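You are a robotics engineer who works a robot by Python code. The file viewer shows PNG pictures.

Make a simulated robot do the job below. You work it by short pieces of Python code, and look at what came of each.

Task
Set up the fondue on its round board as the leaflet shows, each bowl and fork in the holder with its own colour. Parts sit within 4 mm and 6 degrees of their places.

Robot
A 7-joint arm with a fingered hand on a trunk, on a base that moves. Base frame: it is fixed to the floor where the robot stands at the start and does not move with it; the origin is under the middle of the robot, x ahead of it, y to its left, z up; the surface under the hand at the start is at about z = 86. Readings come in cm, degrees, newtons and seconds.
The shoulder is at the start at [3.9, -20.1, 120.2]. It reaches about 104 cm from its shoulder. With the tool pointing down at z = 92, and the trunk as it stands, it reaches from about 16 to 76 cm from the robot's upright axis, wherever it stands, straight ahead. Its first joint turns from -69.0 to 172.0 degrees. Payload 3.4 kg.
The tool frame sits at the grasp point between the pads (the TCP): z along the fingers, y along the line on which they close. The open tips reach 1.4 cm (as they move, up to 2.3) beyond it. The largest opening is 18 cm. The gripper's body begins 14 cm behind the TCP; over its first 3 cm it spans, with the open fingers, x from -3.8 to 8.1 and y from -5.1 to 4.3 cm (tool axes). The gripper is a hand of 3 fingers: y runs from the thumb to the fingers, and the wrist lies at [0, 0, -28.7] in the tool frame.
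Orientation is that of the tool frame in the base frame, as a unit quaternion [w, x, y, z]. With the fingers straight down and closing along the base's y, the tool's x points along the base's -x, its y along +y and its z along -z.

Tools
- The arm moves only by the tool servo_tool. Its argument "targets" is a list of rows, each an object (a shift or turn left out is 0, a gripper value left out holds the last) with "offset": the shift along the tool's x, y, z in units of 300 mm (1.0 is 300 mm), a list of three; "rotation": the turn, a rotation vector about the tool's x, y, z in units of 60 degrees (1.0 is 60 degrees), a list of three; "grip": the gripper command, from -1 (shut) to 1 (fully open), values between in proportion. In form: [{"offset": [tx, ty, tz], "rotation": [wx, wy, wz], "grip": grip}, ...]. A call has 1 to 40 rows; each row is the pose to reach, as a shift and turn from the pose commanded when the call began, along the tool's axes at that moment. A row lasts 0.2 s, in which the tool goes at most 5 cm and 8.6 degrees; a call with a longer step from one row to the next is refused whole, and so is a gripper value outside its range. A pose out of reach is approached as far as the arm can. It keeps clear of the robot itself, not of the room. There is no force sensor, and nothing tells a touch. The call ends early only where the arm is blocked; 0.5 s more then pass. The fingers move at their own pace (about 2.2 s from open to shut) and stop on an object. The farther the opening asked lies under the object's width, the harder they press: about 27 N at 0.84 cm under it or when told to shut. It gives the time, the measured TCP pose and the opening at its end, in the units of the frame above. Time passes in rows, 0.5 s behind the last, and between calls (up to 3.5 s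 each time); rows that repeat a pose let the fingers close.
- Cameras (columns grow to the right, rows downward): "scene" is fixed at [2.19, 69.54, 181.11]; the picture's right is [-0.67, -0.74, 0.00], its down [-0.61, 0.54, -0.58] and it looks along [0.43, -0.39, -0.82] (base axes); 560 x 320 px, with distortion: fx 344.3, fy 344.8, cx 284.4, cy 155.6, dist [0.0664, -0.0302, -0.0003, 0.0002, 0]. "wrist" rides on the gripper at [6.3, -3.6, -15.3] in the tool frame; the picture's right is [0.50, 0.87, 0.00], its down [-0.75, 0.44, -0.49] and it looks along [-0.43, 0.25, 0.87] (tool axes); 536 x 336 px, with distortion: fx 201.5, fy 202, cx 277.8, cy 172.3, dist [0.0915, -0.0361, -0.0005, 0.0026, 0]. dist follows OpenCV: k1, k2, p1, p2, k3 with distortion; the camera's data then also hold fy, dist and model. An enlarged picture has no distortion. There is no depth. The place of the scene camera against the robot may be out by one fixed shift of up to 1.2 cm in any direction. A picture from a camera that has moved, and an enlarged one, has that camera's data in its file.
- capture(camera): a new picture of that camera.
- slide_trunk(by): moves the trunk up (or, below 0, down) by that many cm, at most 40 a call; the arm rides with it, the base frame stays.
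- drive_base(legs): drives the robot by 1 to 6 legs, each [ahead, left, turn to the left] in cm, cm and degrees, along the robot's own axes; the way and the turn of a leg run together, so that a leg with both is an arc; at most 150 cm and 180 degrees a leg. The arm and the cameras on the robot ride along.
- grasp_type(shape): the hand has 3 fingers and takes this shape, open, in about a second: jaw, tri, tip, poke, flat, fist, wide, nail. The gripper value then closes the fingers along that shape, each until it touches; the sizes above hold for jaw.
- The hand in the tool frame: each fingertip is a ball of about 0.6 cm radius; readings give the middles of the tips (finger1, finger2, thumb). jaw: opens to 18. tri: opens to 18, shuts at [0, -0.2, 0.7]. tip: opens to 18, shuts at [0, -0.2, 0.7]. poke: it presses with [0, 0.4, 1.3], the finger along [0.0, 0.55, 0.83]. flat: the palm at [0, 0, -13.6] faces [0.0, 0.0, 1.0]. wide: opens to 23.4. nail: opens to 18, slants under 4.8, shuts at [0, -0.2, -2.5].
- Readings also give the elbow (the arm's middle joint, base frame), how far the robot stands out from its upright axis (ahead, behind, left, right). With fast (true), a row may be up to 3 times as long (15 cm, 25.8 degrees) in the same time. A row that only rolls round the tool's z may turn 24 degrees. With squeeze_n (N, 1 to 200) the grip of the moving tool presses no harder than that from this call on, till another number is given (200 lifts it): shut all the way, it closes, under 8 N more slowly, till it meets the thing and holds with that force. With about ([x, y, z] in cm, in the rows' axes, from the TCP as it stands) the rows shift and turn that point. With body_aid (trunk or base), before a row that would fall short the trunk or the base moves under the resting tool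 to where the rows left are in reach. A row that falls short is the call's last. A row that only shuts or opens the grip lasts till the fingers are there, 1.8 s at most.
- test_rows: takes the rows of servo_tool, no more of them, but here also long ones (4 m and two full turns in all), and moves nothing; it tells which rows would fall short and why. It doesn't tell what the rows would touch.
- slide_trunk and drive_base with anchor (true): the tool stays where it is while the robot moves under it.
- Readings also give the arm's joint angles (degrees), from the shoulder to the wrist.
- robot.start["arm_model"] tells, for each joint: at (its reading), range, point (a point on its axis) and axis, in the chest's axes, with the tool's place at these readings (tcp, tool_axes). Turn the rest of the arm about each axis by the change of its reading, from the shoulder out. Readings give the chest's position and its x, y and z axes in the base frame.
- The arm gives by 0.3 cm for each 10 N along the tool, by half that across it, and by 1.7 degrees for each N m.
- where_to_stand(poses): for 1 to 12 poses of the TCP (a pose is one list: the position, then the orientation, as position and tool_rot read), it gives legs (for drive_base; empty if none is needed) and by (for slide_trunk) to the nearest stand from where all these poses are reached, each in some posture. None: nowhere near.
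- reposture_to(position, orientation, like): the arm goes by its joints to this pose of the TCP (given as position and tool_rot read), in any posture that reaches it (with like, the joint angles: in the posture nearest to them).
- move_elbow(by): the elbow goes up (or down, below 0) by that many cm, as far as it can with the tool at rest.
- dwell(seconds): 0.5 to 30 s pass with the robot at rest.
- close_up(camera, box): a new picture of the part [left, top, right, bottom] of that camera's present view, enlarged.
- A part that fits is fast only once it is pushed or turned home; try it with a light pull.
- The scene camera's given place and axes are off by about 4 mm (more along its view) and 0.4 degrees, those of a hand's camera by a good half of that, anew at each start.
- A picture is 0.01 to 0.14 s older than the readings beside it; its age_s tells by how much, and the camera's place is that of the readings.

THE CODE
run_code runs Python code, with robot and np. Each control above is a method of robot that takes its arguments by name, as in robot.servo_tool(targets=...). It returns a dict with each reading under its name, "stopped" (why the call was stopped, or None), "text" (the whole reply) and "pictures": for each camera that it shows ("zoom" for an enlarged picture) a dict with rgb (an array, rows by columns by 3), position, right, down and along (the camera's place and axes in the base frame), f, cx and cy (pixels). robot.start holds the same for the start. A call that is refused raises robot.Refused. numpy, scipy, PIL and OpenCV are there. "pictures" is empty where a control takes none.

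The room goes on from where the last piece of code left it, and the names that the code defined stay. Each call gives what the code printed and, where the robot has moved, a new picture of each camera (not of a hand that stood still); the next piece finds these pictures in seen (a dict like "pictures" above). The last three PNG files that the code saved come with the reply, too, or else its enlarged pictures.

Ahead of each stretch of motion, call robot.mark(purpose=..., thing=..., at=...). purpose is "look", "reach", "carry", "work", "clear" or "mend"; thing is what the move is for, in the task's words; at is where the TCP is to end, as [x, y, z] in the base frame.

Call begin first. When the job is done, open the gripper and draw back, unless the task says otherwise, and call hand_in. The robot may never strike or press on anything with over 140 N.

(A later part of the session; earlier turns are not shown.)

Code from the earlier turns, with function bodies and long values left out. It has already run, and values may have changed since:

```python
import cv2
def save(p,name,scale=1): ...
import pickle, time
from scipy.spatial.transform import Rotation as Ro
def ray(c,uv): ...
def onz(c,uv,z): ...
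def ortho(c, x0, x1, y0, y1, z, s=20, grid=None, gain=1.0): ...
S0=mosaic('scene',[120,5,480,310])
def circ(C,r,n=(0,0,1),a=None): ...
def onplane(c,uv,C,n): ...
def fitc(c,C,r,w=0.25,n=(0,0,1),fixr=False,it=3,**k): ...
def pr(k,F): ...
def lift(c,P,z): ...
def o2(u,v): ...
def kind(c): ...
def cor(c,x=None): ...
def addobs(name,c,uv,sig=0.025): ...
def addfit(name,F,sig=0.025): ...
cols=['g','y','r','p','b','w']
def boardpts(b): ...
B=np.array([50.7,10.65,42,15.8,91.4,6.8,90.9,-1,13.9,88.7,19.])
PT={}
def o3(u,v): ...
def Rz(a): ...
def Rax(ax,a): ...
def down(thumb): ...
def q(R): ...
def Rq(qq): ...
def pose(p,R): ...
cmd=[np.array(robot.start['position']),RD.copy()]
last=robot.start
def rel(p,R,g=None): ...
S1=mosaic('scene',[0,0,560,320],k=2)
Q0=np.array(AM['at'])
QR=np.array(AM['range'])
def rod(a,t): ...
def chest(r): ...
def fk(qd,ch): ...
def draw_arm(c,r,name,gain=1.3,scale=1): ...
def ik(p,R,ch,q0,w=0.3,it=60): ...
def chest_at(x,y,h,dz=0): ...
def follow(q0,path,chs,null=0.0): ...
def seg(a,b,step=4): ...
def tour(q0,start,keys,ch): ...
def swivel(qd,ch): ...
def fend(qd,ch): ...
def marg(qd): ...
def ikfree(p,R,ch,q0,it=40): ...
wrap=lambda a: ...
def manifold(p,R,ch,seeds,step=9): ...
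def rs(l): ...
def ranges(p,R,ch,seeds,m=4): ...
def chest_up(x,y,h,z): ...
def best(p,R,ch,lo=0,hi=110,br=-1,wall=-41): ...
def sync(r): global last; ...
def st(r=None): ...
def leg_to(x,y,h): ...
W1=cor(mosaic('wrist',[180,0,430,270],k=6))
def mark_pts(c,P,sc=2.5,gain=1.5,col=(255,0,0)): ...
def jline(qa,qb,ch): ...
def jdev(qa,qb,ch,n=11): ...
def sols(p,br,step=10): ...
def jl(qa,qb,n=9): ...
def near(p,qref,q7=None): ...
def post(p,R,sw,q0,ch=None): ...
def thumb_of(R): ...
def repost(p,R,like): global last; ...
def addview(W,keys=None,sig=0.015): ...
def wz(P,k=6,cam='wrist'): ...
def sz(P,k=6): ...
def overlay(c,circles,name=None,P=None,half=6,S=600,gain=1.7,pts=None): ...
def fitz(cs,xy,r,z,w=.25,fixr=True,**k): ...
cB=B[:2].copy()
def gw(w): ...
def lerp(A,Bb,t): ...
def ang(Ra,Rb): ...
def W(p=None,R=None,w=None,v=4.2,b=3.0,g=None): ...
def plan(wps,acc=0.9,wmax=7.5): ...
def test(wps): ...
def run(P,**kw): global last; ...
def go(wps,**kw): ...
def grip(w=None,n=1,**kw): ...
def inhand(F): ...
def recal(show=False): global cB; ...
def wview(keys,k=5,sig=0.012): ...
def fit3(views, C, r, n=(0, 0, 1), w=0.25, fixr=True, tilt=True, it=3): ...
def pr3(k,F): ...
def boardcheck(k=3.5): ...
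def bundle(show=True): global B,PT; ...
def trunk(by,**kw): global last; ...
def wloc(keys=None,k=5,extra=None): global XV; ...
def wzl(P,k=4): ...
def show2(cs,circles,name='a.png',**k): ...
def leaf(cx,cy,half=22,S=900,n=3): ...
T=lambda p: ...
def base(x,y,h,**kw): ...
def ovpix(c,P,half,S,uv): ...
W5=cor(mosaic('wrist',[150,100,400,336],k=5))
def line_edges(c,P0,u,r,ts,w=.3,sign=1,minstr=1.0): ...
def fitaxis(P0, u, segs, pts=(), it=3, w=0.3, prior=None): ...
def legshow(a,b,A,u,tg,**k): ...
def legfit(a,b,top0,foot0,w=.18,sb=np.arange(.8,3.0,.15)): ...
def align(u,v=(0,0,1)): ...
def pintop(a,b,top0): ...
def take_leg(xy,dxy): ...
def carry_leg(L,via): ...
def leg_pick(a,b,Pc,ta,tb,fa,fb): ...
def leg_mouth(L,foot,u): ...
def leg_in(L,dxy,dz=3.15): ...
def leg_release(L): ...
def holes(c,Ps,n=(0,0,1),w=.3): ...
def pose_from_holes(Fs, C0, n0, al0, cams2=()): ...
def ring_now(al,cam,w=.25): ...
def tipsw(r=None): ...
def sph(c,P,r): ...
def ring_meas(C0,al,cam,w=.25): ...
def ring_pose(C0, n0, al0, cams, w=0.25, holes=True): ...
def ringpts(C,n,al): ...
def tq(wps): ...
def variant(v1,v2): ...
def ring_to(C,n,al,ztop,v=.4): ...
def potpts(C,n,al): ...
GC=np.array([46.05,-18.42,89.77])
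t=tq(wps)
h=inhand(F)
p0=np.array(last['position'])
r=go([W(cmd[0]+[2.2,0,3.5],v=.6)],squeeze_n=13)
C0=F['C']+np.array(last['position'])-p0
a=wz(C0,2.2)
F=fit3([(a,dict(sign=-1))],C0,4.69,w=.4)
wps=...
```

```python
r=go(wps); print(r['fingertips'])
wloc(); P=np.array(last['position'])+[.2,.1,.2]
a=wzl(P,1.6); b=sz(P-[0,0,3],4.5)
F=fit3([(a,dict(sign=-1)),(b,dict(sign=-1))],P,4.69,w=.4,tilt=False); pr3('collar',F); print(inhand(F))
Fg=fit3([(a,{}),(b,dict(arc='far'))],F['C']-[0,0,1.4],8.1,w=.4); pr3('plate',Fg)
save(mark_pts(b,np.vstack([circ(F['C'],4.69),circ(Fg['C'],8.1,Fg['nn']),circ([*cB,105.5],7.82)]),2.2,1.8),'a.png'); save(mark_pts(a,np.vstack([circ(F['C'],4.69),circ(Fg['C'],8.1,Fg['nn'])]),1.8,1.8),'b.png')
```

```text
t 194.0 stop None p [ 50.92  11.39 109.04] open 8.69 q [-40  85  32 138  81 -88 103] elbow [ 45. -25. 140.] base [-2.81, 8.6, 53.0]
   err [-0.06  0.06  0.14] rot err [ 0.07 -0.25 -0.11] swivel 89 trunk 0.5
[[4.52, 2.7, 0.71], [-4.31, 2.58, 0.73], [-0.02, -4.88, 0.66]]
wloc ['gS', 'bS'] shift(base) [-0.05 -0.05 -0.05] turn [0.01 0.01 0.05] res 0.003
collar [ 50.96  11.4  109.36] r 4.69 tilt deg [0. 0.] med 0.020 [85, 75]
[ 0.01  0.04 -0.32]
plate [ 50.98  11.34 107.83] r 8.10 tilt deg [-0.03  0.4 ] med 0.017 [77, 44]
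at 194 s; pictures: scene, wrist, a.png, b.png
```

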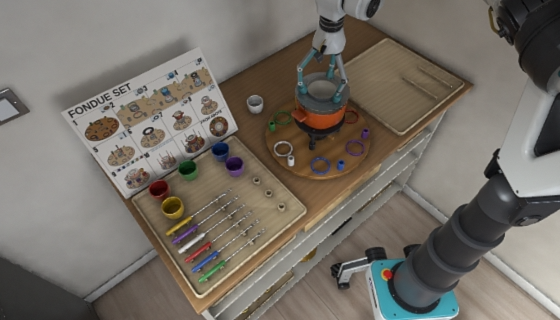

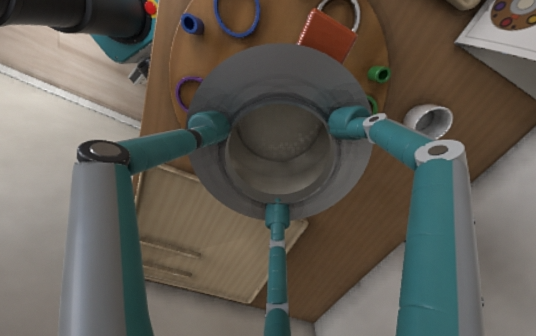

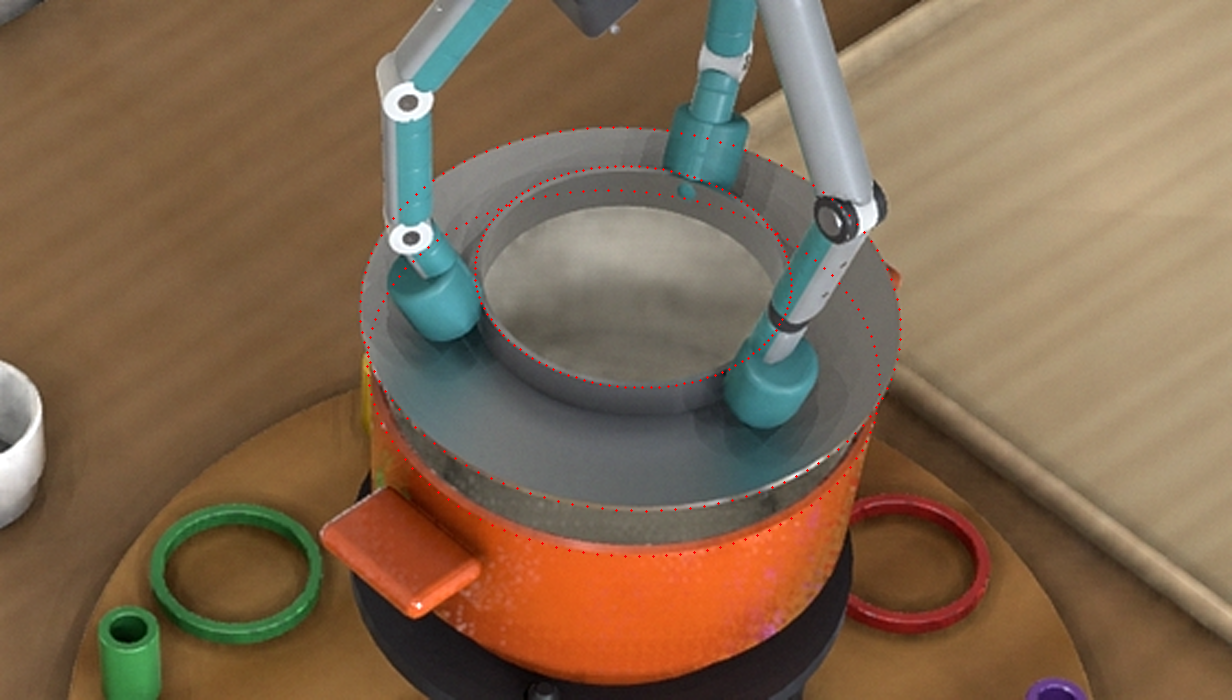

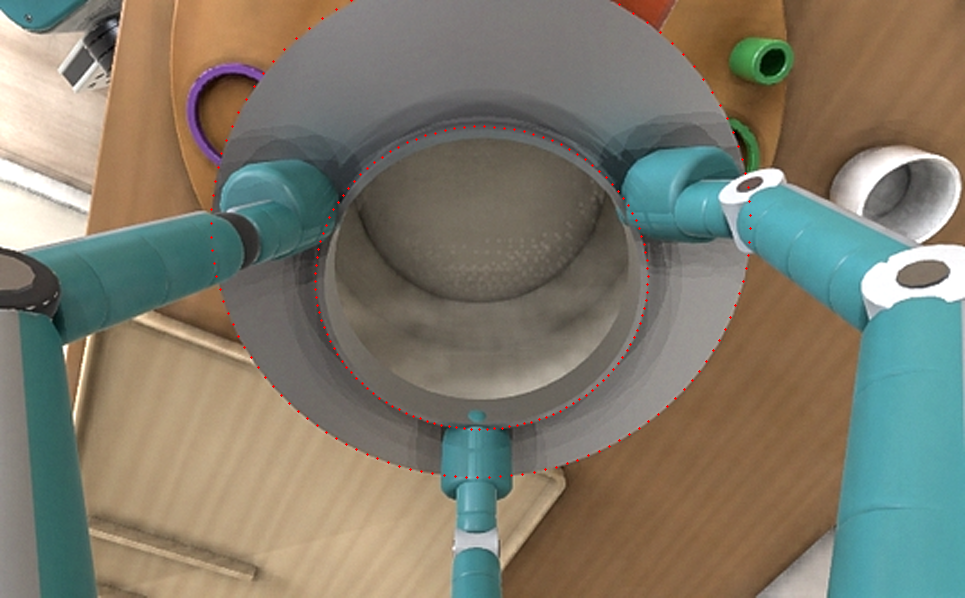

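```python
r=go([W(cmd[0]+[-.02,-.04,-2.3],v=.45)]); print(r['fingertips'])
wloc(); P=np.array([*cB,107.15])
a=wzl(P,1.6); b=sz(P-[0,0,3],4.5)
F=fit3([(a,dict(sign=-1)),(b,dict(sign=-1))],P,4.69,w=.3,tilt=False); pr3('collar',F); print(inhand(F))
Fg=fit3([(a,{}),(b,dict(arc='far'))],F['C']-[0,0,1.4],8.1,w=.3); pr3('plate',Fg)
save(mark_pts(b,np.vstack([circ(F['C'],4.69)]),2.2,1.8),'a.png')
```

```text
t 195.5 stop None p [ 50.91  11.12 106.85] open 8.69 q [-41  85  29 138  78 -85 103] elbow [ 45. -25. 140.] base [-2.81, 8.6, 53.0]
   err [-0.05 -0.17  0.25] rot err [ 0.07 -0.25 -0.11] swivel 91 trunk 0.5
[[4.47, 2.58, 0.74], [-4.31, 2.58, 0.73], [-0.02, -4.88, 0.66]]
wloc ['gS', 'bS'] shift(base) [-0.05 -0.02  0.03] turn [-0.   -0.    0.05] res 0.003
collar [ 51.05  11.26 107.17] r 4.69 tilt deg [0. 0.] med 0.020 [85, 73]
[ 0.15  0.13 -0.32]
plate [ 51.07  11.22 105.69] r 8.10 tilt deg [-0.12  0.26] med 0.017 [76, 45]
at 196 s; pictures: scene, wrist, a.png
```

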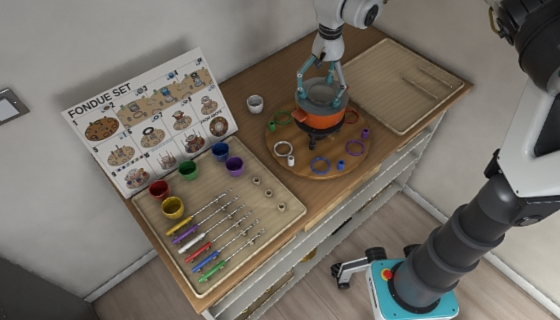

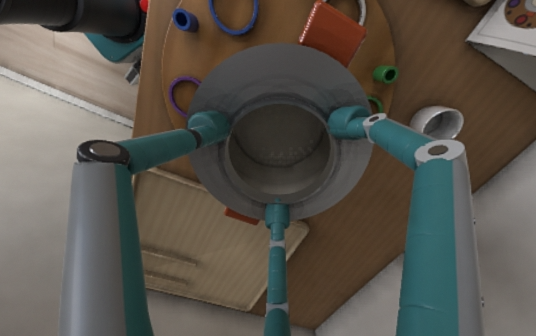

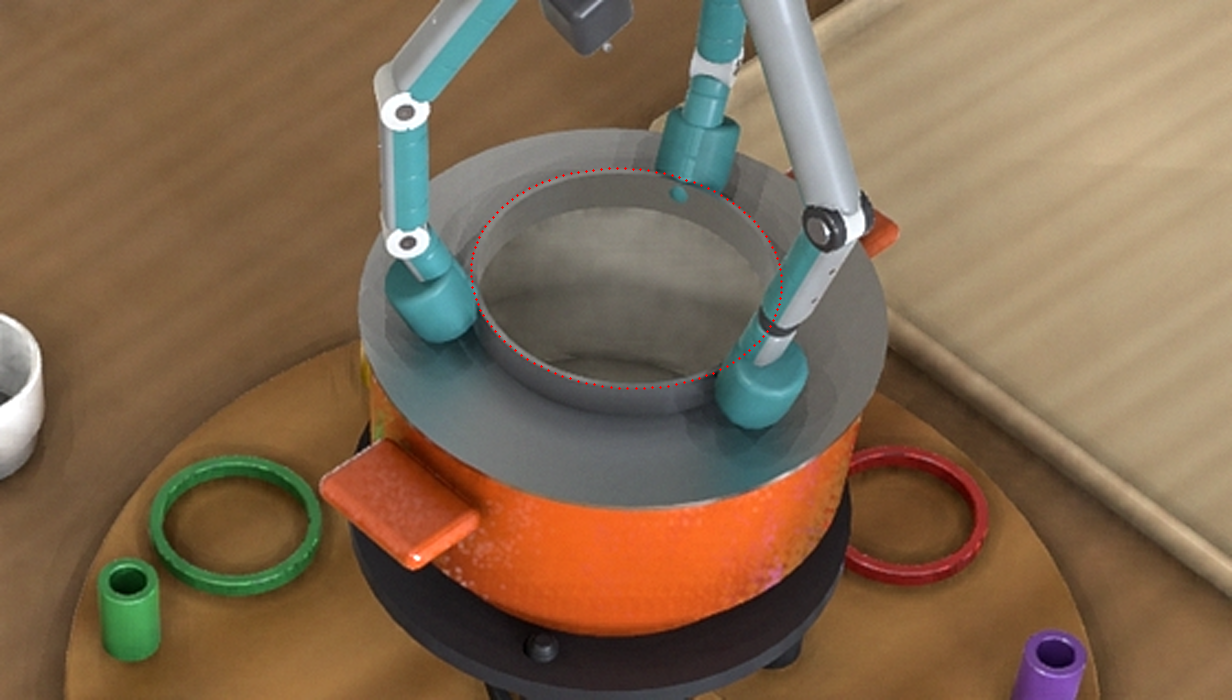

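```python
BW={}; ims=[]
for k,P,cs in [('p',[58.2,41.2],(S0,W1,W5)),('b',[66.2,41.1],(S0,W1,W5)),('g',[67,52.5],(S0,W1)),('y',[58.6,63.3],(S0,W1)),('r',[66.6,63.5],(S0,)),('w',[75.6,19.0],(S0,W1))]:
    z=91.2 if k!='w' else 90.5
    F0=fitc(S0,[*P,z],2.75,.7,sign=0,it=4); BW[k]=F0
    ims.append(overlay(S0,[(F0['C'],F0['r'])],P=F0['C']-[0,0,1.5],half=4.5,S=230,gain=1.6)); pr(k,F0)
row2=[overlay(W1,[(F['C'],F['r'])],P=F['C']-[0,0,1.5],half=4.5,S=230,gain=1.6) for F in BW.values()]
save(np.vstack([np.hstack(ims),np.hstack(row2)]),'a.png')
# finger joints from the hand camera's pictures (tool frame)
wc=dict(position=np.array([6.3,-3.6,-15.3]),right=np.array([.5,.866,0]),down=np.array([-.754,.435,-.492]),along=np.array([-.426,.245,.871]),f=201.5,fy=202.,cx=277.8,cy=172.3,dist=np.array([0.0915,-0.0361,-0.0005,0.0026,0.]))
e=np.array([.866,.5,0]); nrm=np.array([.5,-.866,0])
for w_,k2,k3 in[(18,(451,149),(418,100)),(11,(444,150),(386,114)),(7.4,(428,152),(362,125)),(5.2,(411,155),(348,131)),(3.6,(399,157),(337,134)),(1.,(374,163),(319,144))]:
    o=[onplane(wc,np.array(k,float),nrm*d,nrm) for k,d in((k2,.8),(k3,.7))]; print(w_,[(round(p@e,1),round(p[2],1)) for p in o])
```

```text
p [57.99 41.39 91.2 ] r 2.59 rms 0.019 n 90
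b [65.58 41.24 91.2 ] r 2.59 rms 0.018 n 90
g [66.49 53.02 91.2 ] r 2.59 rms 0.016 n 90
y [58.55 63.48 91.2 ] r 2.73 rms 0.034 n 72
r [65.99 63.22 91.2 ] r 2.58 rms 0.021 n 90
w [75.36 19.11 90.5 ] r 2.74 rms 0.032 n 69
18 [(np.float64(7.4), np.float64(-8.6)), (np.float64(9.0), np.float64(-3.7))]
11 [(np.float64(7.2), np.float64(-8.5)), (np.float64(7.5), np.float64(-3.5))]
7.4 [(np.float64(6.8), np.float64(-8.2)), (np.float64(6.2), np.float64(-3.3))]
5.2 [(np.float64(6.4), np.float64(-8.0)), (np.float64(5.4), np.float64(-3.2))]
3.6 [(np.float64(6.1), np.float64(-7.8)), (np.float64(4.8), np.float64(-2.8))]
1.0 [(np.float64(5.2), np.float64(-7.5)), (np.float64(3.5), np.float64(-2.9))]
at 196 s; pictures: a.png
```

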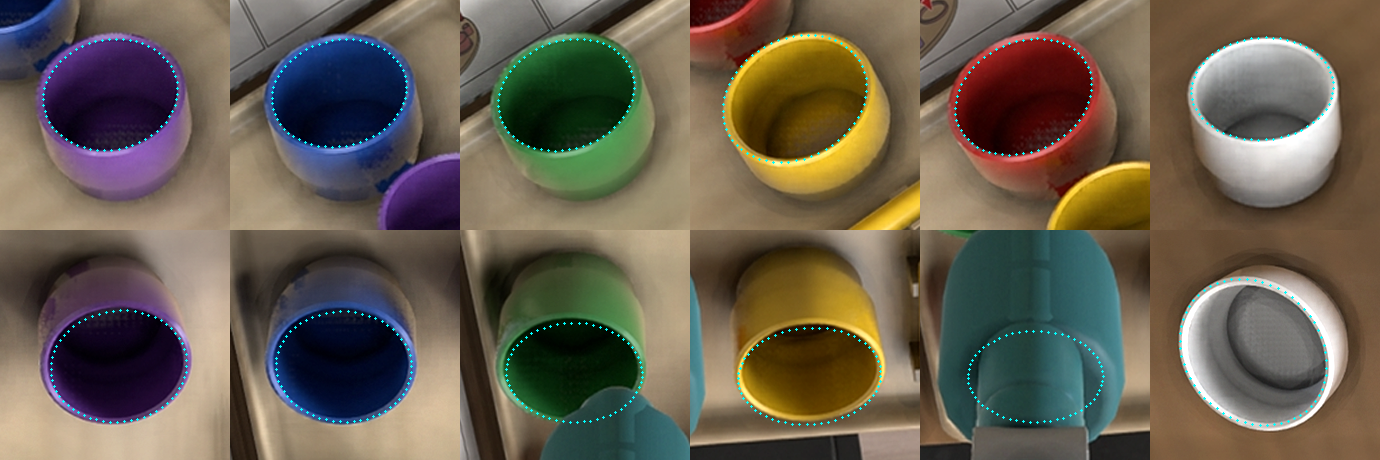

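```python
for k in 'pbgyrw':
    cs=[S0,W1] if k!='r' else [S0]
    C0=BW[k]['C']
    if k=='r': F=fitc(S0,lift(S0,C0,np.mean([BW[j]['C'][2] for j in 'pbg'])),2.6,.2,sign=1)
    else: F=fit3([(c,dict(sign=1)) for c in cs],C0,2.6,w=.25,tilt=False)
    BW[k]=F; print(k,F['C'],F['n'],round(F['rms'],3))
for k in cols:
    o=[fitc(c,[*PT[k+'R'][:2],88.85],3.0,.3,arc='far',sign=0,fixr=False) for c in(S0,)]; F=o[0]; pr(k+'R',F); print('     model',PT[k+'R'][:2])
Cw=BW['w']['C']; Cp=BW['p']['C']; Rg=np.r_[PT['bR'][:2],88.85]
save(np.hstack([overlay(S0,[(Cp,2.85),(Cp-[0,0,2.5],2.85),([*Cp[:2],87.15],2.4)],P=Cp-[0,0,2],half=4.2,S=460,gain=1.9),overlay(S0,[(Cw,2.85),(Cw-[0,0,2.5],2.85),([*Cw[:2],86.4],2.4)],P=Cw-[0,0,2],half=4.2,S=460,gain=1.5),overlay(W1,[(Rg,3.0),(Rg,2.55),(Rg-[0,0,.65],2.55)],half=4.2,S=460,gain=1.9)]),'a.png')
```

```text
p [58.1  41.33 91.01] [90, 90] 0.016
b [65.71 41.18 91.01] [90, 90] 0.015
g [66.64 52.98 90.99] [90, 80] 0.014
y [58.54 63.35 90.99] [90, 90] 0.017
r [66.13 63.2  91.  ] 90 0.021
w [75.28 19.18 90.44] [90, 90] 0.01
gR [64.   15.84 88.85] r 3.08 rms 0.016 n 45
     model [64.13 15.85]
yR [61.38  2.29 88.85] r 3.08 rms 0.013 n 45
     model [61.47  2.21]
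rR [48.32 -2.21 88.85] r 3.08 rms 0.021 n 45
     model [48.33 -2.32]
pR [37.91  6.85 88.85] r 3.08 rms 0.016 n 45
     model [37.84  6.8 ]
bR [40.56 20.41 88.85] r 3.09 rms 0.010 n 45
     model [40.49 20.45]
wR [53.59 24.89 88.85] r 3.08 rms 0.010 n 45
     model [53.64 24.97]
at 196 s; pictures: a.png
```

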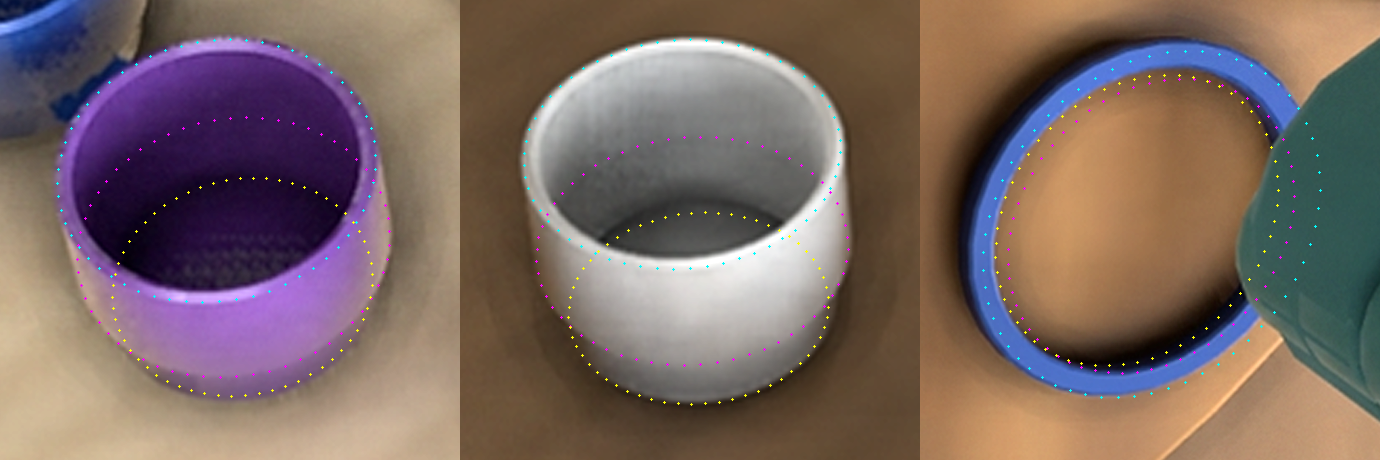

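```python
B[8]=13.8; B[10]=18.97; B[9]=88.85; PT.update(boardpts(B))
sF=S0
save(np.hstack([ortho(c,34,57,44,71,88.6,s=27,grid=2,gain=1.5) for c in (S0,W1)]),'a.png')
save(np.hstack([overlay(c,[([46.7,64.5,88.6],.01)],half=5.5,S=700,gain=1.7) for c in (S0,W5)]),'b.png')
save(leaf(189,145,17),'c.png')
```

```text
at 196 s; pictures: a.png, b.png, c.png
```

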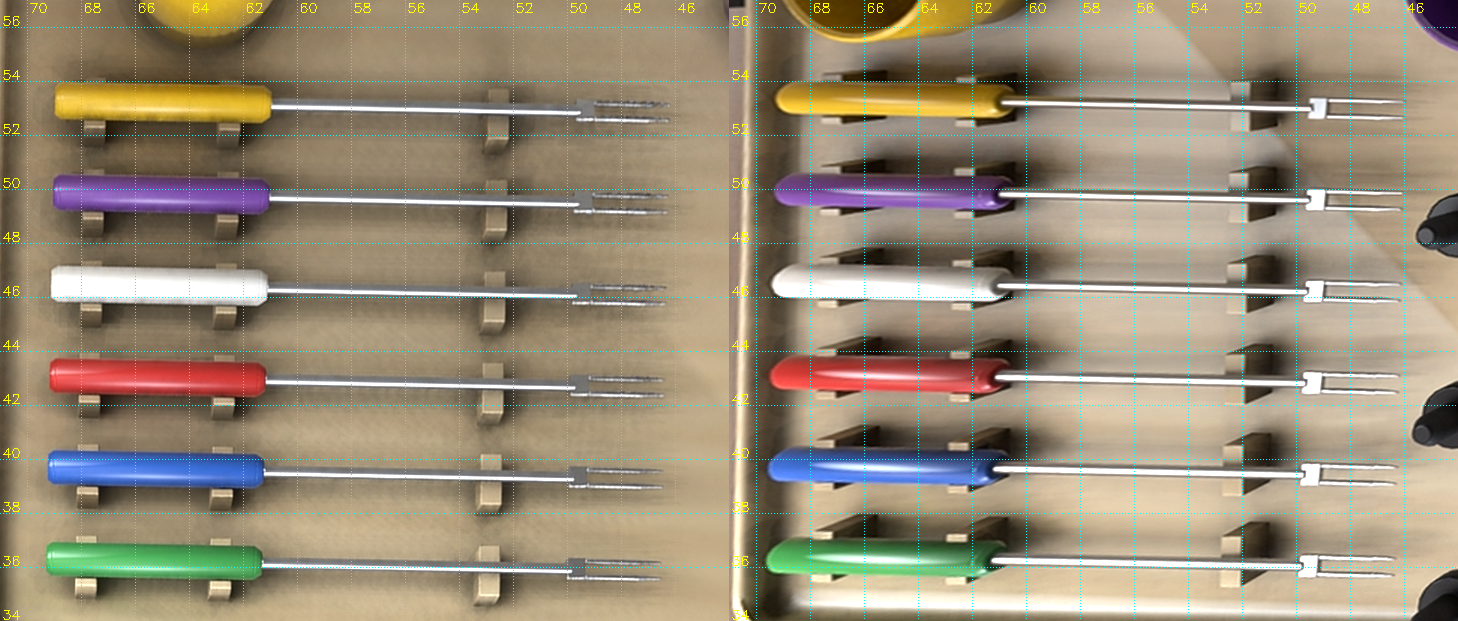

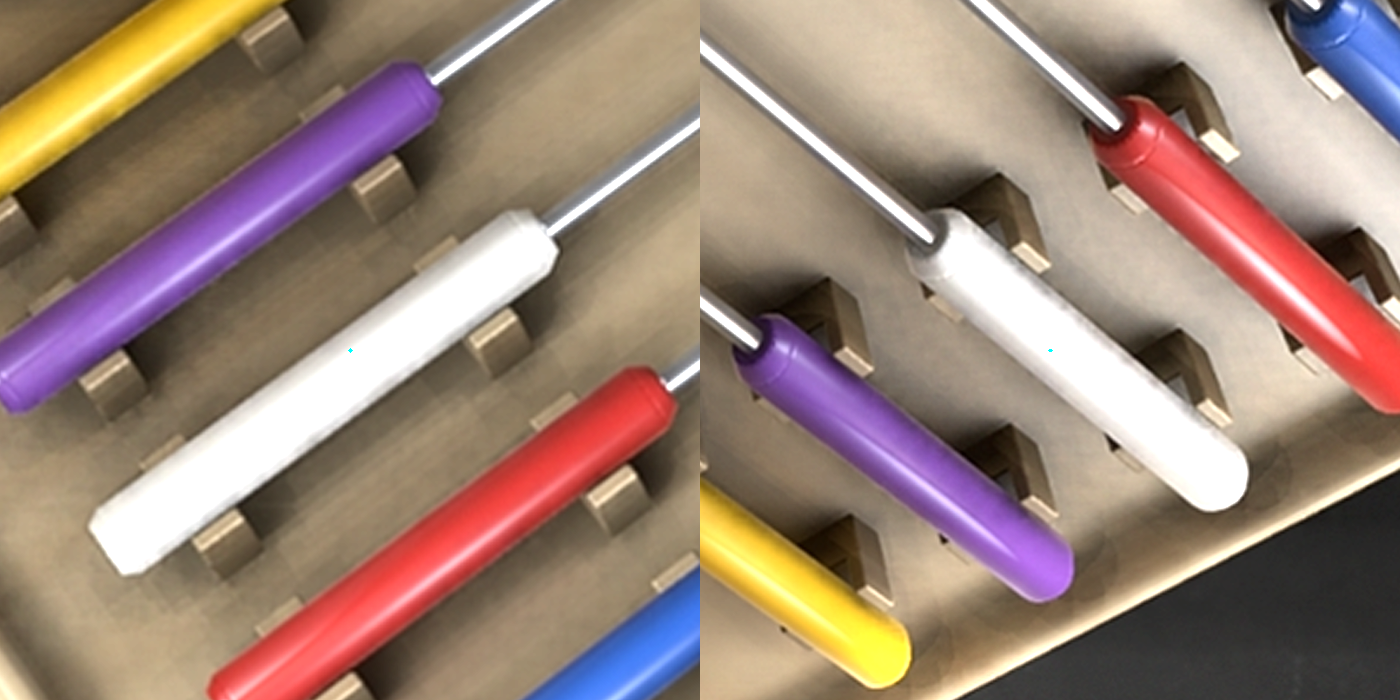

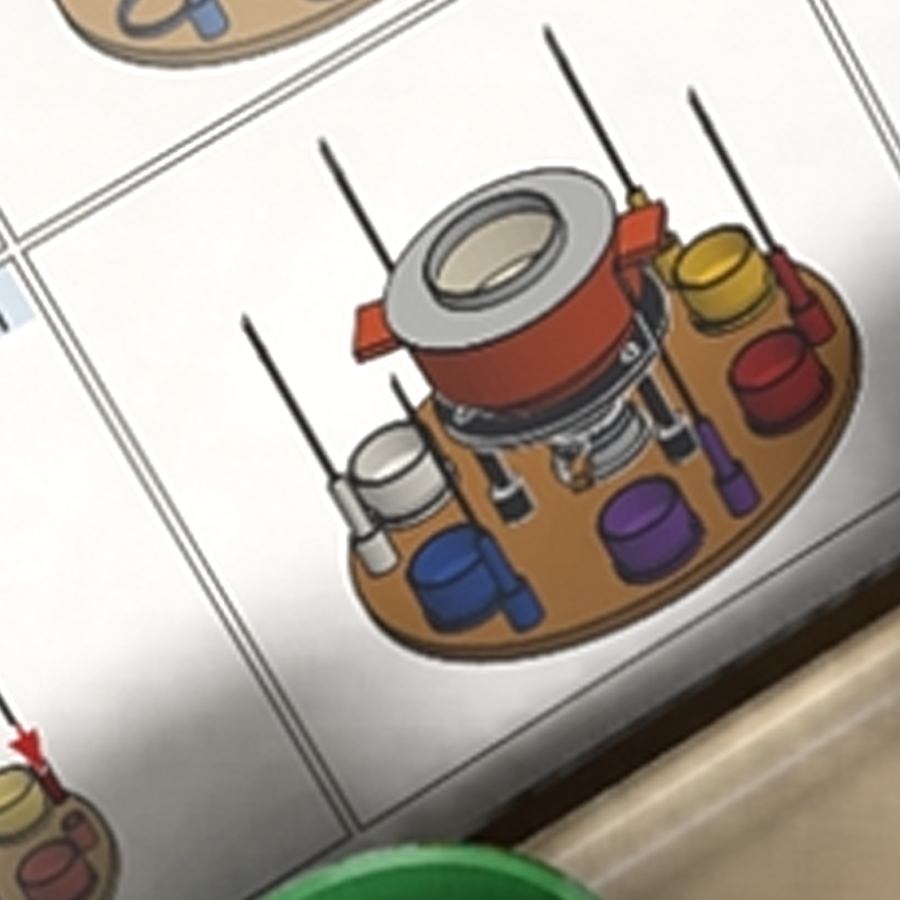

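```python
# leaflet plane
lb=np.array([71.9,29.9,86.7]); d=ray(S1,np.array([514,120])/1.3); lt=S1['position']+d*((29.5-S1['position'][1])/d[1]); print('leaflet top right',lt)
print('bottom corners',onz(S1,np.array([[613,333],[325,513]])/1.3,86.7))
JW=[1.0,3.6,5.2,7.4,11,18]; JK=[(5.2,-7.5),(6.1,-7.8),(6.4,-8),(6.8,-8.2),(7.2,-8.5),(7.4,-8.6)]; JD=[(3.5,-2.9),(4.8,-2.9),(5.4,-3.2),(6.2,-3.3),(7.5,-3.5),(9.0,-3.7)]
def capsule(a,b,r,st=.9):
    a=np.array(a,float);b=np.array(b,float); n=max(2,int(np.linalg.norm(b-a)/max(st,r*.6))+1); return [np.r_[a+(b-a)*t,r] for t in np.linspace(0,1,n)]
def hand_sph(w):
    k=[np.interp(w,JW,[j[i] for j in JK]) for i in(0,1)]; d=[np.interp(w,JW,[j[i] for j in JD]) for i in(0,1)]; S=[];N=[]
    for a in(30,150,270):
        e=np.array([np.cos(np.radians(a)),np.sin(np.radians(a)),0]); P=lambda r,z:e*r+[0,0,z]; t=P(w/2+.6,.7)
        u=(P(*d)-t)/np.linalg.norm(P(*d)-t); o=np.array([*(e[:2]*-u[2]),u@e]); 
        for nm,c in(('prox',capsule(P(3.2,-14),P(*k),.95)),('mid',capsule(P(*k),P(*d),.85)),('dist',capsule(P(*d),t,.62)),('pad',capsule(t+u*.7+o*.55,t+u*1.3+o*.55,1.15))): S+=c;N+=[nm]*len(c)
        c=capsule(P(2.2,-15.6),P(2.0,-19),2.3); S+=c;N+=['palm']*len(c)
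    for nm,c in(('cam',capsule([6.5,-3.7,-16.3],[3,-1.7,-19],1.8)),('wrist',capsule([0,0,-20],[0,0,-29.5],4.5))): S+=c;N+=[nm]*len(c)
    return np.array(S),N
def arm_sph(qd,ch):
    p,R,pts,axs=fk(qd,ch); fe=fend(qd,ch); S=[];N=[]
    for nm,c in(('upper',capsule(pts[1],pts[3],5)),('elbow',[np.r_[pts[3],6.5]]),('fore',capsule(pts[4],fe,4.6)),('hous',capsule(fe+(fe-pts[5])*.15,pts[5],4.8))): S+=c;N+=[nm]*len(c)
    return np.array(S),N
def d_cyl(P,c,r,z0,z1):
    a=np.linalg.norm(P[:,:2]-c[:2],axis=1)-r; b=np.maximum(z0-P[:,2],P[:,2]-z1); return np.hypot(np.maximum(a,0),np.maximum(b,0))+np.minimum(np.maximum(a,b),0)
def d_box(P,c,h,R=np.eye(3)):
    qq=np.abs((P-c)@R)-h; return np.linalg.norm(np.maximum(qq,0),axis=1)+np.minimum(qq.max(1),0)
FX=dict(y=53.33,p=49.92,w=46.5,r=43.1,b=39.68,g=36.25)
STATE=dict(bowl={k:np.r_[BW[k]['C'][:2],BW[k]['C'][2]] for k in cols},fork={k:'tray' for k in cols})
def obstacles(skip=()):
    lv=lt-[71.9,29.5,86.7]; ul=lv/np.linalg.norm(lv); Rl=np.array([np.cross([0,1,0],ul),[0,1,0],ul]).T; Lc=np.array([71.9,50.3,86.7])+lv/2
    O=dict(pot=lambda P:d_cyl(P,cB,8.15,96.5,105.8),collar=lambda P:d_cyl(P,cB,4.7,105,107.2),handles=lambda P:d_box(P,np.r_[cB,103.95],[10.75,2.2,.5],Rz(89)),
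        stand=lambda P:d_cyl(P,cB,7.9,88,96.5),board=lambda P:d_cyl(P,cB,18.1,86,88.25),table=lambda P:d_box(P,np.array([62,10,80]),[32.5,61.5,6.55]),
        trayL=lambda P:d_box(P,np.array([52,51.8,86]),[18.8,18.9,1.2]),trayR=lambda P:d_box(P,np.array([49.5,-29,86]),[19.3,18.8,2.4]),wall=lambda P:P[:,1]+50.6,back=lambda P:94.2-P[:,0],
        leaflet=lambda P:np.minimum(d_box(P,Lc,[.3,20.8,np.linalg.norm(lv)/2],Rl),d_box(P,np.array([83,50.3,88]),[5,20.8,5])))
    for k in cols:
        O[k+'S']=lambda P,c=PT[k+'S']:d_cyl(P,c,1.08,88,91.3)
        O[k+'bowl']=lambda P,c=STATE['bowl'][k]:d_cyl(P,c,2.92,c[2]-3.9,c[2])
        if STATE['fork'][k]=='set': O[k+'fork']=lambda P,c=PT[k+'S']:np.minimum(d_cyl(P,c,.65,88,96.3),d_cyl(P,c,.5,88,111.3))
        elif STATE['fork'][k]=='tray': O[k+'fork']=lambda P,x=FX[k]:np.minimum(d_box(P,np.array([x,65.3,88.55]),[.63,4,.63]),d_box(P,np.array([x,54,88.55]),[.4,7.6,.2]))
    return {k:v for k,v in O.items() if k not in skip}
def clear(p,R,w,held=None,qd=None,ch=None,O=None):
    S,N=hand_sph(w); S=np.c_[np.asarray(p)+S[:,:3]@R.T,S[:,3]]
    if held is not None: S=np.vstack([S,np.c_[np.asarray(p)+held[:,:3]@R.T,held[:,3]]]); N=N+['held']*len(held)
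    if qd is not None: A,M=arm_sph(qd,ch); S=np.vstack([S,A]); N=N+M
    out={}
    for k,f in (O or obstacles()).items():
        d=f(S[:,:3])-S[:,3]; j=int(np.argmin(d)); out[k]=(float(d[j]),N[j])
    return out
def worst(o,n=3): return ', '.join('%s/%s %.1f'%(k,v[1],v[0]) for k,v in sorted(o.items(),key=lambda t:t[1][0])[:n])
def hor(dirn):   # hand level, standing on the compass side dirn of its TCP, camera up
    z=-np.array([np.cos(np.radians(dirn)),np.sin(np.radians(dirn)),0]); x=np.array([0,0,1.]); return np.array([x,np.cross(z,x),z]).T
def feas(p,R,ch,O,w=3,seeds=([40,30,30,70,-30,-90,0],[10,60,-40,60,60,60,0],[60,20,-40,50,120,-60,0])):
    out={1:[],-1:[]}; done=[]
    for sd in seeds:
        M=manifold(p,R,ch,[sd],step=9)
        if not M or any(np.abs(wrap(np.array(done)-M[0])).max(1).min()<9 for _ in [0] if done): continue
        done+=M
    for s0 in done:
        for s1 in (s0,wrap(np.array([s0[0]+180,180-s0[1],s0[2]+180,*s0[3:]]))):
            if marg(s1)<4 or abs(s1[6])>168: continue
            A,_=arm_sph(s1,ch)
            if min((f(A[:,:3])-A[:,3]).min() for f in O.values())<1: continue
            out[int(np.sign(s1[5]))].append((swivel(s1,ch)%360,s1))
    return out
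import copy
ST0=copy.deepcopy(STATE)
for k in cols: STATE['bowl'][k]=np.r_[PT[k+'R'][:2],92.1]
O=obstacles()
FP={k:(np.r_[PT[k+'S'][:2],94.6],hor(90 if k in 'gwb' else -90)) for k in 'ypwrbg'}
for k,(p,R) in FP.items(): print(k,worst(clear(p,R,3.3,O=obstacles([k+'S']))))
t0=time.time()
for s_ in [(-3,28,53,143),(-3,28,53,130),(1,47,15,143),(1,38,15,133),(-3,50,45,143),(3,62,0,143)]:
    ch=chest_up(*s_); Rs={k:feas(p,R,ch,O) for k,(p,R) in FP.items()}; Rs['pickY']=feas([53.3,63.5,89],down(0),ch,O); Rs['pickG']=feas([36.3,63.7,89],down(0),ch,O)
    print(s_,np.round(fk(Q0,ch)[2][1]))
    for b in(-1,1): print('    ',b,' | '.join('%s %s'%(k,rs(v[b])) for k,v in Rs.items()))
STATE.update(copy.deepcopy(ST0)); print(time.time()-t0)
```

```text
leaflet top right [ 87.02  29.5  112.2 ]
bottom corners [[71.63 30.08 86.7 ]
 [72.48 71.94 86.7 ]]
y board/mid 1.6, ybowl/mid 1.6, trayR/wrist 1.7
p board/mid 0.9, trayR/prox 1.2, table/prox 1.9
w trayL/prox 1.3, wbowl/pad 1.4, wfork/wrist 1.4
r trayR/prox 0.1, rbowl/pad 1.4, board/mid 1.7
b gfork/wrist 1.4, board/mid 1.6, bbowl/mid 1.6
g board/mid 0.9, table/prox 1.9, gbowl/pad 2.3
(-3, 28, 53, 143) [ 14.  17. 143.]
     -1 y - | p 99..122,180..185 | w - | r - | b 133..140 | g - | pickY -43..137 | pickG -17..133
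     1 y - | p 173..186 | w 204..243 | r - | b - | g - | pickY -36..-16,31..130,222..222 | pickG 28..129
(-3, 28, 53, 130) [ 14.  17. 130.]
     -1 y 80..109 | p 73..88 | w - | r - | b 135..135 | g - | pickY 42..137 | pickG 53..135
     1 y - | p - | w 214..214 | r - | b - | g -88..-32,214..264 | pickY 38..128 | pickG 50..130
(1, 47, 15, 143) [  8.  28. 143.]
     -1 y - | p - | w - | r - | b - | g - | pickY -9..140 | pickG 26..132
     1 y - | p - | w -28..-28 | r - | b -26..-19 | g - | pickY 30..128 | pickG 29..134
(1, 38, 15, 133) [  8.  19. 133.]
     -1 y - | p 87..102,165..176 | w - | r - | b - | g - | pickY 18..155 | pickG 48..149
     1 y - | p - | w - | r - | b - | g -35..-35,169..185 | pickY 29..133 | pickG 43..141
(-3, 50, 45, 143) [ 12.  37. 143.]
     -1 y - | p - | w - | r - | b - | g - | pickY -30..-19,20..126 | pickG 30..116
     1 y - | p - | w -36..-16,220..242 | r - | b -10..2,232..241 | g -88..10,147..155,215..264 | pickY -27..-21,28..128 | pickG 33..125
(3, 62, 0, 143) [  5.  42. 143.]
     -1 y - | p - | w - | r - | b - | g - | pickY -11..138 | pickG 29..121
     1 y - | p - | w -25..5 | r - | b -27..20 | g - | pickY 30..130 | pickG 28..131
8.33260464668274
at 196 s; pictures: none, as the robot has not moved
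```

```python
import inspect
s=robot.capture(camera='scene'); w=robot.capture(camera='wrist')
from PIL import Image
save(cv2.resize(s['pictures']['scene']['rgb'],None,fx=2,fy=2,interpolation=cv2.INTER_CUBIC),'a.png')
save(cv2.resize(w['pictures']['wrist']['rgb'],None,fx=2,fy=2,interpolation=cv2.INTER_CUBIC),'b.png')
```

```text
at 196 s; pictures: a.png, b.png
```

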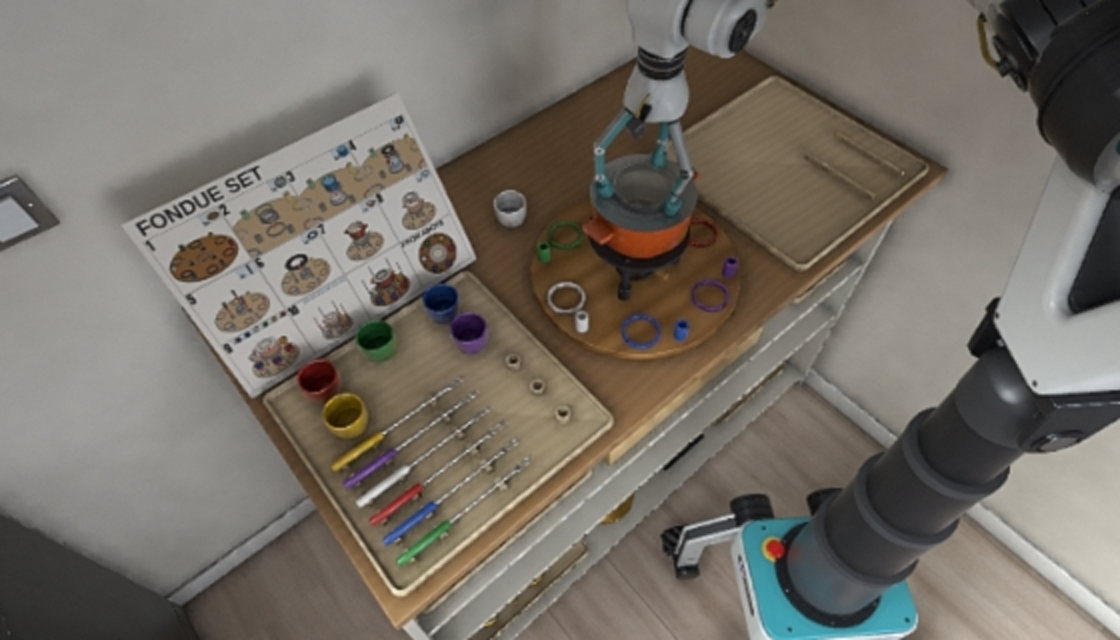

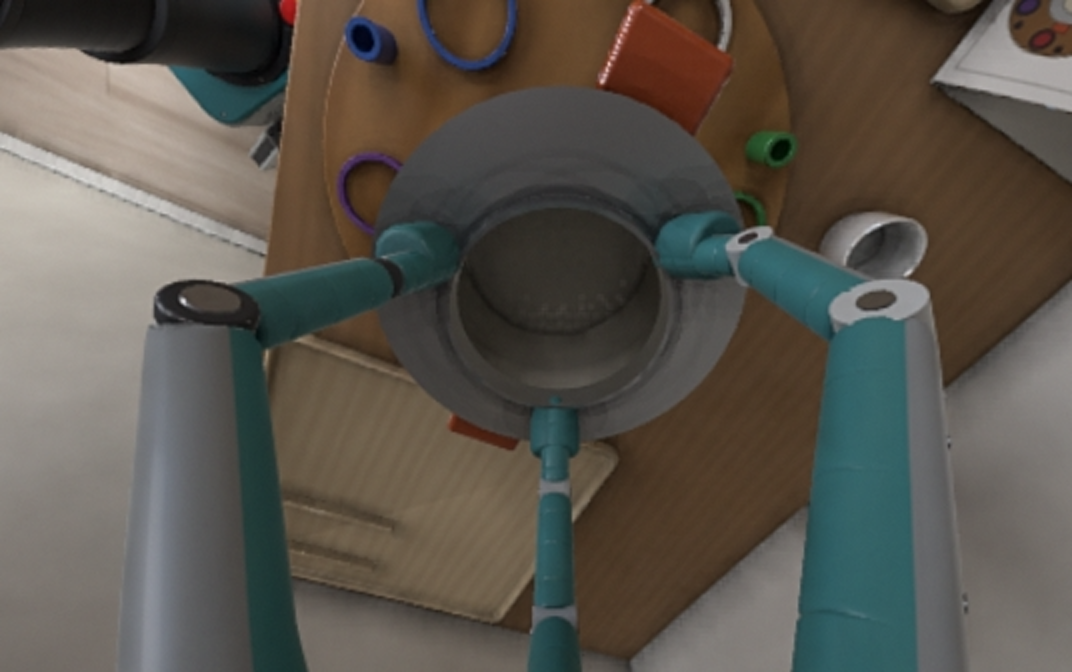

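```python
print(QR)
qd=np.array(last['joint angles']); ch=chest(last); p_,R_,pts,axs=fk(qd,ch); print(pts, axs)
ring={'g':19,'y':-41,'r':-101,'p':-161,'b':139,'w':79}
TH={k:[ring[k]+(9 if k in 'wr' else 0),ring[k]+120+(9 if k in 'wr' else 0)] for k in cols}
print(TH)
import time
t=time.time()
for S in [(-2.81,8.6,53,143),(-3,28,53,143),(-3,38,35,143),(1,47,15,143)]:
    ch=chest_up(*S); print(S,'shoulder',fk(qd,ch)[2][1])
    for k in 'wpbgry':
        o=[]
        for P in (BW[k]['C']+[0,0,-.9],np.r_[PT[k+'R'][:2],91.2]):
            b_=best(P,down(180),ch)
            o.append('none' if b_ is None else 'm%.0f sw%.0f q%s'%(b_[0],b_[1],np.round(b_[2]).astype(int)))
        print('  ',k,o)
print(time.time()-t)
```

```text
[[ -66.  170.]
 [ -23.  147.]
 [-147.  147.]
 [   2.  144.]
 [-164.  164.]
 [-115.  115.]
 [-172.  172.]]
[[  8.48   1.82 142.88]
 [ 14.44  -2.71 142.86]
 [ 23.18 -10.2  142.03]
 [ 45.58 -25.27 139.45]
 [ 47.15 -13.68 137.81]
 [ 50.41  11.07 135.76]
 [ 50.44  11.08 130.25]] [[ 0.8  -0.6  -0.  ]
 [-0.46 -0.6   0.65]
 [ 0.76 -0.65 -0.07]
 [ 0.19  0.11  0.98]
 [-0.14  0.99 -0.09]
 [ 0.99  0.14  0.01]
 [ 0.01  0.   -1.  ]]
{'g': [19, 139], 'y': [-41, 79], 'r': [-92, 28], 'p': [-161, -41], 'b': [139, 259], 'w': [88, 208]}
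(-2.81, 8.6, 53, 143) shoulder [ 14.36  -2.34 143.1 ]
   w ['m30 sw61 q[ 37  49 -37  65  58 -84  55]', 'm30 sw75 q[ 30  58 -51 109  59 -85  95]']
   p ['m30 sw68 q[ 52  36 -65  76  61 -84  87]', 'm3 sw37 q[ -28   23    4  141   24 -110   69]']
   b ['m30 sw53 q[ 53  29 -53  55  55 -85  70]', 'm14 sw58 q[  2  49 -30 130  43 -99 101]']
   g ['none', 'm30 sw73 q[ 16  61 -29  99  61 -85  75]']
   r ['none', 'm13 sw55 q[ -35   33   23  131   41 -101   59]']
   y ['none', 'm30 sw78 q[-24  62   8 110  60 -83  67]']
(-3, 28, 53, 143) shoulder [ 14.17  17.06 143.1 ]
   w ['m30 sw67 q[  5  60  -6  77  60 -84  45]', 'm22 sw66 q[-24  52   8 122  50 -92  73]']
   p ['m30 sw73 q[ 23  58 -41 103  58 -85  85]', 'm4 sw37 q[ -35   -1   43  140   24 -111   24]']
   b ['m30 sw70 q[ 30  55 -40  89  60 -85  74]', 'm5 sw39 q[ -32   19   17  139   26 -110   57]']
   g ['m30 sw63 q[ 47  41 -53  70  59 -85  73]', 'm30 sw83 q[-34  64  18 106  64 -79  60]']
   r ['m30 sw108 q[  75   27 -104   46   95  -66   72]', 'm18 sw62 q[-48  23  50 123  48 -96  31]']
   y ['m30 sw63 q[ 54  31 -63  68  60 -84  84]', 'm25 sw67 q[-41  44  40 106  56 -90  38]']
(-3, 38, 35, 143) shoulder [  9.95  22.3  143.1 ]
   w ['m30 sw61 q[ 36  51 -33  62  58 -84  32]', 'm27 sw74 q[ -3  62 -18 117  56 -86  66]']
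   p ['m30 sw74 q[ 40  52 -60 100  60 -84  77]', 'm11 sw50 q[ -38   21   34  133   37 -104   27]']
   b ['m30 sw69 q[ 44  46 -56  84  61 -84  65]', 'm9 sw49 q[ -28   33    9  135   35 -105   52]']
   g ['m30 sw64 q[ 55  31 -64  67  60 -84  66]', 'm30 sw76 q[  4  64 -15  96  63 -83  47]']
   r ['m30 sw106 q[  75   15 -106   46   94  -66   66]', 'none']
   y ['m30 sw63 q[ 56  22 -70  70  59 -85  78]', 'm30 sw75 q[-22  61  15  94  63 -83  31]']
(1, 47, 15, 143) shoulder [  7.79  27.81 143.1 ]
   w ['m30 sw108 q[  73   41 -101   53   93  -64   27]', 'm30 sw78 q[ 28  61 -51 113  59 -83  59]']
   p ['m30 sw74 q[ 50  42 -73 100  60 -84  70]', 'm17 sw61 q[-33  41  20 127  45 -97  26]']
   b ['m30 sw109 q[  81   35 -114   84   85  -60   66]', 'm13 sw53 q[ -17   42   -5  131   40 -102   45]']
   g ['m30 sw64 q[ 58  19 -73  68  60 -84  61]', 'm30 sw71 q[ 33  55 -44  88  62 -85  37]']
   r ['m28 sw84 q[ 70   5 -94  53  77 -73  65]', 'm30 sw76 q[-24  61  13 104  61 -84  21]']
   y ['m30 sw65 q[ 58  12 -80  75  60 -85  76]', 'm30 sw72 q[ 19  61 -25  84  63 -84  21]']
7.511165618896484
at 196 s; pictures: none, as the robot has not moved
```

```python
p0_,R0_,pt0,ax0=fk(np.zeros(7),(np.zeros(3),np.eye(3)))
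np.set_printoptions(precision=3,suppress=True)
print(p0_,R0_,pt0,ax0,fend(np.zeros(7),(np.zeros(3),np.eye(3))),sep='\n')
```

```text
[   1.933  -26.653 -102.595]
[[ 0.     1.     0.003]
 [ 1.    -0.    -0.003]
 [-0.003  0.003 -1.   ]]
[[  1.6   -12.25    0.08 ]
 [  1.596 -19.74    0.102]
 [  1.635 -19.769 -11.438]
 [  4.94  -19.848 -38.363]
 [  1.763 -19.874 -49.742]
 [  1.839 -26.576 -73.873]
 [  1.861 -26.594 -79.377]]
[[-0.    -1.     0.003]
 [-1.     0.    -0.003]
 [ 0.003 -0.003 -1.   ]
 [-0.    -1.     0.003]
 [ 0.003 -0.003 -1.   ]
 [-0.    -1.     0.003]
 [ 0.003 -0.003 -1.   ]]
[  1.842 -19.939 -73.891]
at 196 s; pictures: none, as the robot has not moved
```

```python
np.set_printoptions(precision=2,suppress=True)
S0_=pt0[1]; zz=-ax0[2]/np.linalg.norm(ax0[2]); yy=-ax0[0]; yy=yy-zz*(yy@zz); yy/=np.linalg.norm(yy); A0=np.array([np.cross(yy,zz),yy,zz]).T
El=A0.T@(pt0[3]-S0_); Fl=A0.T@(fend(np.zeros(7),(np.zeros(3),np.eye(3)))-S0_); El[1]=0; Fl[1]=0; print(El,Fl,A0.T@(p0_-S0_))
def rv(ax,a): return Ro.from_rotvec(np.outer(np.radians(a),ax)).as_matrix()
_q4=np.linspace(10,150,400); _F=El+rv([0,-1,0],_q4)@(Fl-El); _D=np.linalg.norm(_F,axis=1)
T0=np.array([[0,1,0],[1,0,0],[0,0,-1.]])
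def aik(p,R,ch,q7=np.arange(-168,169,3.)):
    Rc=ch[1]@A0; S=ch[0]+ch[1]@S0_; p=Rc.T@(np.asarray(p,float)-S); R=Rc.T@R
    R6=R@T0.T@rv([0,0,-1],-q7); a6=R6@np.array([0,-1.,0]); F=p-28.72*R[:,2]-6.65*a6; D=np.linalg.norm(F,axis=1)
    ok=(D<_D[0])&(D>_D[-1]); q7,R6,a6,F,D=q7[ok],R6[ok],a6[ok],F[ok],D[ok]
    if not len(D): return np.zeros((0,7))
    q4=np.interp(-D,-_D,_q4); R4=rv([0,-1,0],q4); Fq=El+R4@(Fl-El); ul=Fq/D[:,None]; dl=R4@np.array([0,0,-1.]); ca=(dl*ul).sum(1); rl=dl-ul*ca[:,None]; sa=np.linalg.norm(rl,axis=1); rl/=sa[:,None]
    u=F/D[:,None]; au=(a6*u).sum(1); e1=a6-u*au[:,None]; n1=np.linalg.norm(e1,axis=1); e1/=n1[:,None]; e2=np.cross(u,e1); c=-ca*au/(sa*n1); ok=np.abs(c)<=1; out=[]
    if not ok.any(): return np.zeros((0,7))
    for sg in(1,-1):
        r=e1[ok]*c[ok,None]+sg*e2[ok]*np.sqrt(1-c[ok]**2)[:,None]
        Ru=np.stack([u[ok],r,np.cross(u[ok],r)],2)@np.stack([ul[ok],rl[ok],np.cross(ul[ok],rl[ok])],1)
        e=-Ro.from_matrix(Ru).as_euler('YXZ',degrees=True)
        M=np.transpose(Ru@R4[ok],(0,2,1))@R6[ok]
        q5=-np.degrees(np.arctan2(-M[:,0,1],M[:,1,1])); q6=-np.degrees(np.arctan2(-M[:,2,0],M[:,2,2]))
        for ee in(e,np.c_[e[:,0]+180,180-e[:,1],e[:,2]+180]): out.append(wrap(np.c_[ee,q4[ok],q5,q6,q7[ok]]))
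    out=np.vstack(out); m=np.minimum(out-QR[:,0],QR[:,1]-out).min(1); return out[m>=0]
ch=chest(last); t=time.time(); Q=aik(last['position'],Rq(last['tool_rot']),ch); print(time.time()-t,len(Q))
j=np.abs(Q-last['joint angles']).max(1).argmin(); print(Q[j],last['joint angles'])
print(max(np.linalg.norm(fk(s,ch)[0]-last['position']) for s in Q), max(ang(fk(s,ch)[1],Rq(last['tool_rot'])) for s in Q))
```

```text
[  3.22   0.   -38.48] [  0.01   0.   -73.99] [   0.     -6.63 -102.72]
0.003757953643798828 42
[-29.05  82.35  18.31 136.9   77.17 -87.66 102.  ] [-41.0, 84.8, 29.0, 137.6, 78.0, -85.0, 103.1]
0.021559487512949154 0.018566560961899074
at 196 s; pictures: none, as the robot has not moved
```

```python
def bfk(Q,ch):
    Q=np.atleast_2d(Q); Rc=ch[1]@A0; S=ch[0]+ch[1]@S0_
    Ru=Rc@Ro.from_euler('YXZ',-Q[:,:3],degrees=True).as_matrix(); E=S+Ru@El; R4=Ru@rv([0,-1,0],Q[:,3]); F=E+R4@(Fl-El); G=E+R4@np.array([-3.2,0,-11.4])
    R5=R4@rv([0,0,-1],Q[:,4]); Wc=F+R5@np.array([0,-6.65,0]); R7=R5@rv([0,-1,0],Q[:,5])@rv([0,0,-1],Q[:,6]); R=R7@T0; p=Wc+R[:,:,2]*28.72
    u=(Wc-S); u/=np.linalg.norm(u,axis=1)[:,None]; dn=np.array([0,0,-1.])+u*u[:,2:3]; dn/=np.linalg.norm(dn,axis=1)[:,None]; rt=np.cross(dn,u)
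    return dict(S=S,E=E,G=G,F=F,W=Wc,p=p,R=R,sw=np.degrees(np.arctan2(((E-S)*rt).sum(1),((E-S)*dn).sum(1)))%360)
def barm(K):
    seg=lambda a,b,r,n:[(a+(b-a)*t,r) for t in np.linspace(0,1,n)]
    L=seg(K['S']+0*K['E'],K['E'],5,5)[2:]+[(K['E'],6.5)]+seg(K['G'],K['F'],4.6,6)+seg(K['F']+(K['F']-K['W'])*.15,K['W'],4.8,3)
    return np.stack([a for a,r in L],1),np.array([r for a,r in L])
def bclear(Q,ch,O,K=None):
    K=K or bfk(Q,ch); P,r=barm(K); n,m,_=P.shape
    return np.min([(f(P.reshape(-1,3)).reshape(n,m)-r).min(1) for f in O.values()],0)
def bbody(K,ch):   # distance of the arm from the trunk column and chest (rough)
    P,r=barm(K); L=(P-ch[0])@ch[1]; d=np.hypot(L[...,0],L[...,1])-np.where(L[...,2]>-25,15,10)-r; return d[:,3:].min(1)
def bm(Q): return np.minimum(Q-QR[:,0],QR[:,1]-Q).min(1)
def score(p,R,ch,O,br=None):
    Q=aik(p,R,ch,np.arange(-168,169,2.))
    if br is not None and len(Q): Q=Q[np.sign(Q[:,5])==br]
    if not len(Q): return -9,None,0
    K=bfk(Q,ch); s=np.minimum(np.minimum(bm(Q),25),np.minimum(bclear(Q,ch,O,K)*10,bbody(K,ch)*5)); j=s.argmax(); return s[j],Q[j],K['sw'][j]
import copy
ST0=copy.deepcopy(STATE)
for k in cols: STATE['bowl'][k]=np.r_[PT[k+'R'][:2],92.1]
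OF=obstacles(); OF={k:OF[k] for k in('pot','table','trayL','trayR','wall','leaflet','board')}
STATE=copy.deepcopy(ST0)
FD=dict(g=90,w=90,b=90,y=-90,r=-90,p=-90)
def baseok(x,y,h): return x+25.5*abs(np.cos(np.radians(h)))+22*abs(np.sin(np.radians(h)))<=32
stands=[(x,y,h,z) for x in(-12,-7,-2,3) for y in(-2,8,18,28,38,48) for h in(-15,0,15,30,45,60,75) for z in(143,133,123) if baseok(x,y,h)]
print(len(stands)); RES={}; t=time.time()
def ev(S):
    ch=chest_up(*S); o={}
    for br in(1,-1):
        for k in cols: o[k,br]=score(np.r_[PT[k+'S'][:2],95],hor(FD[k]),ch,OF,br)
        for k in 'yg': o['pick'+k,br]=score([FX[k],64.5,89.2],down(0),ch,OF,br)
    return o
for S in stands:
    RES[S]=ev(S)
    if time.time()-t>50: break
print(len(RES),time.time()-t)
```

```text
414
414 13.236946821212769
at 196 s; pictures: none, as the robot has not moved
```

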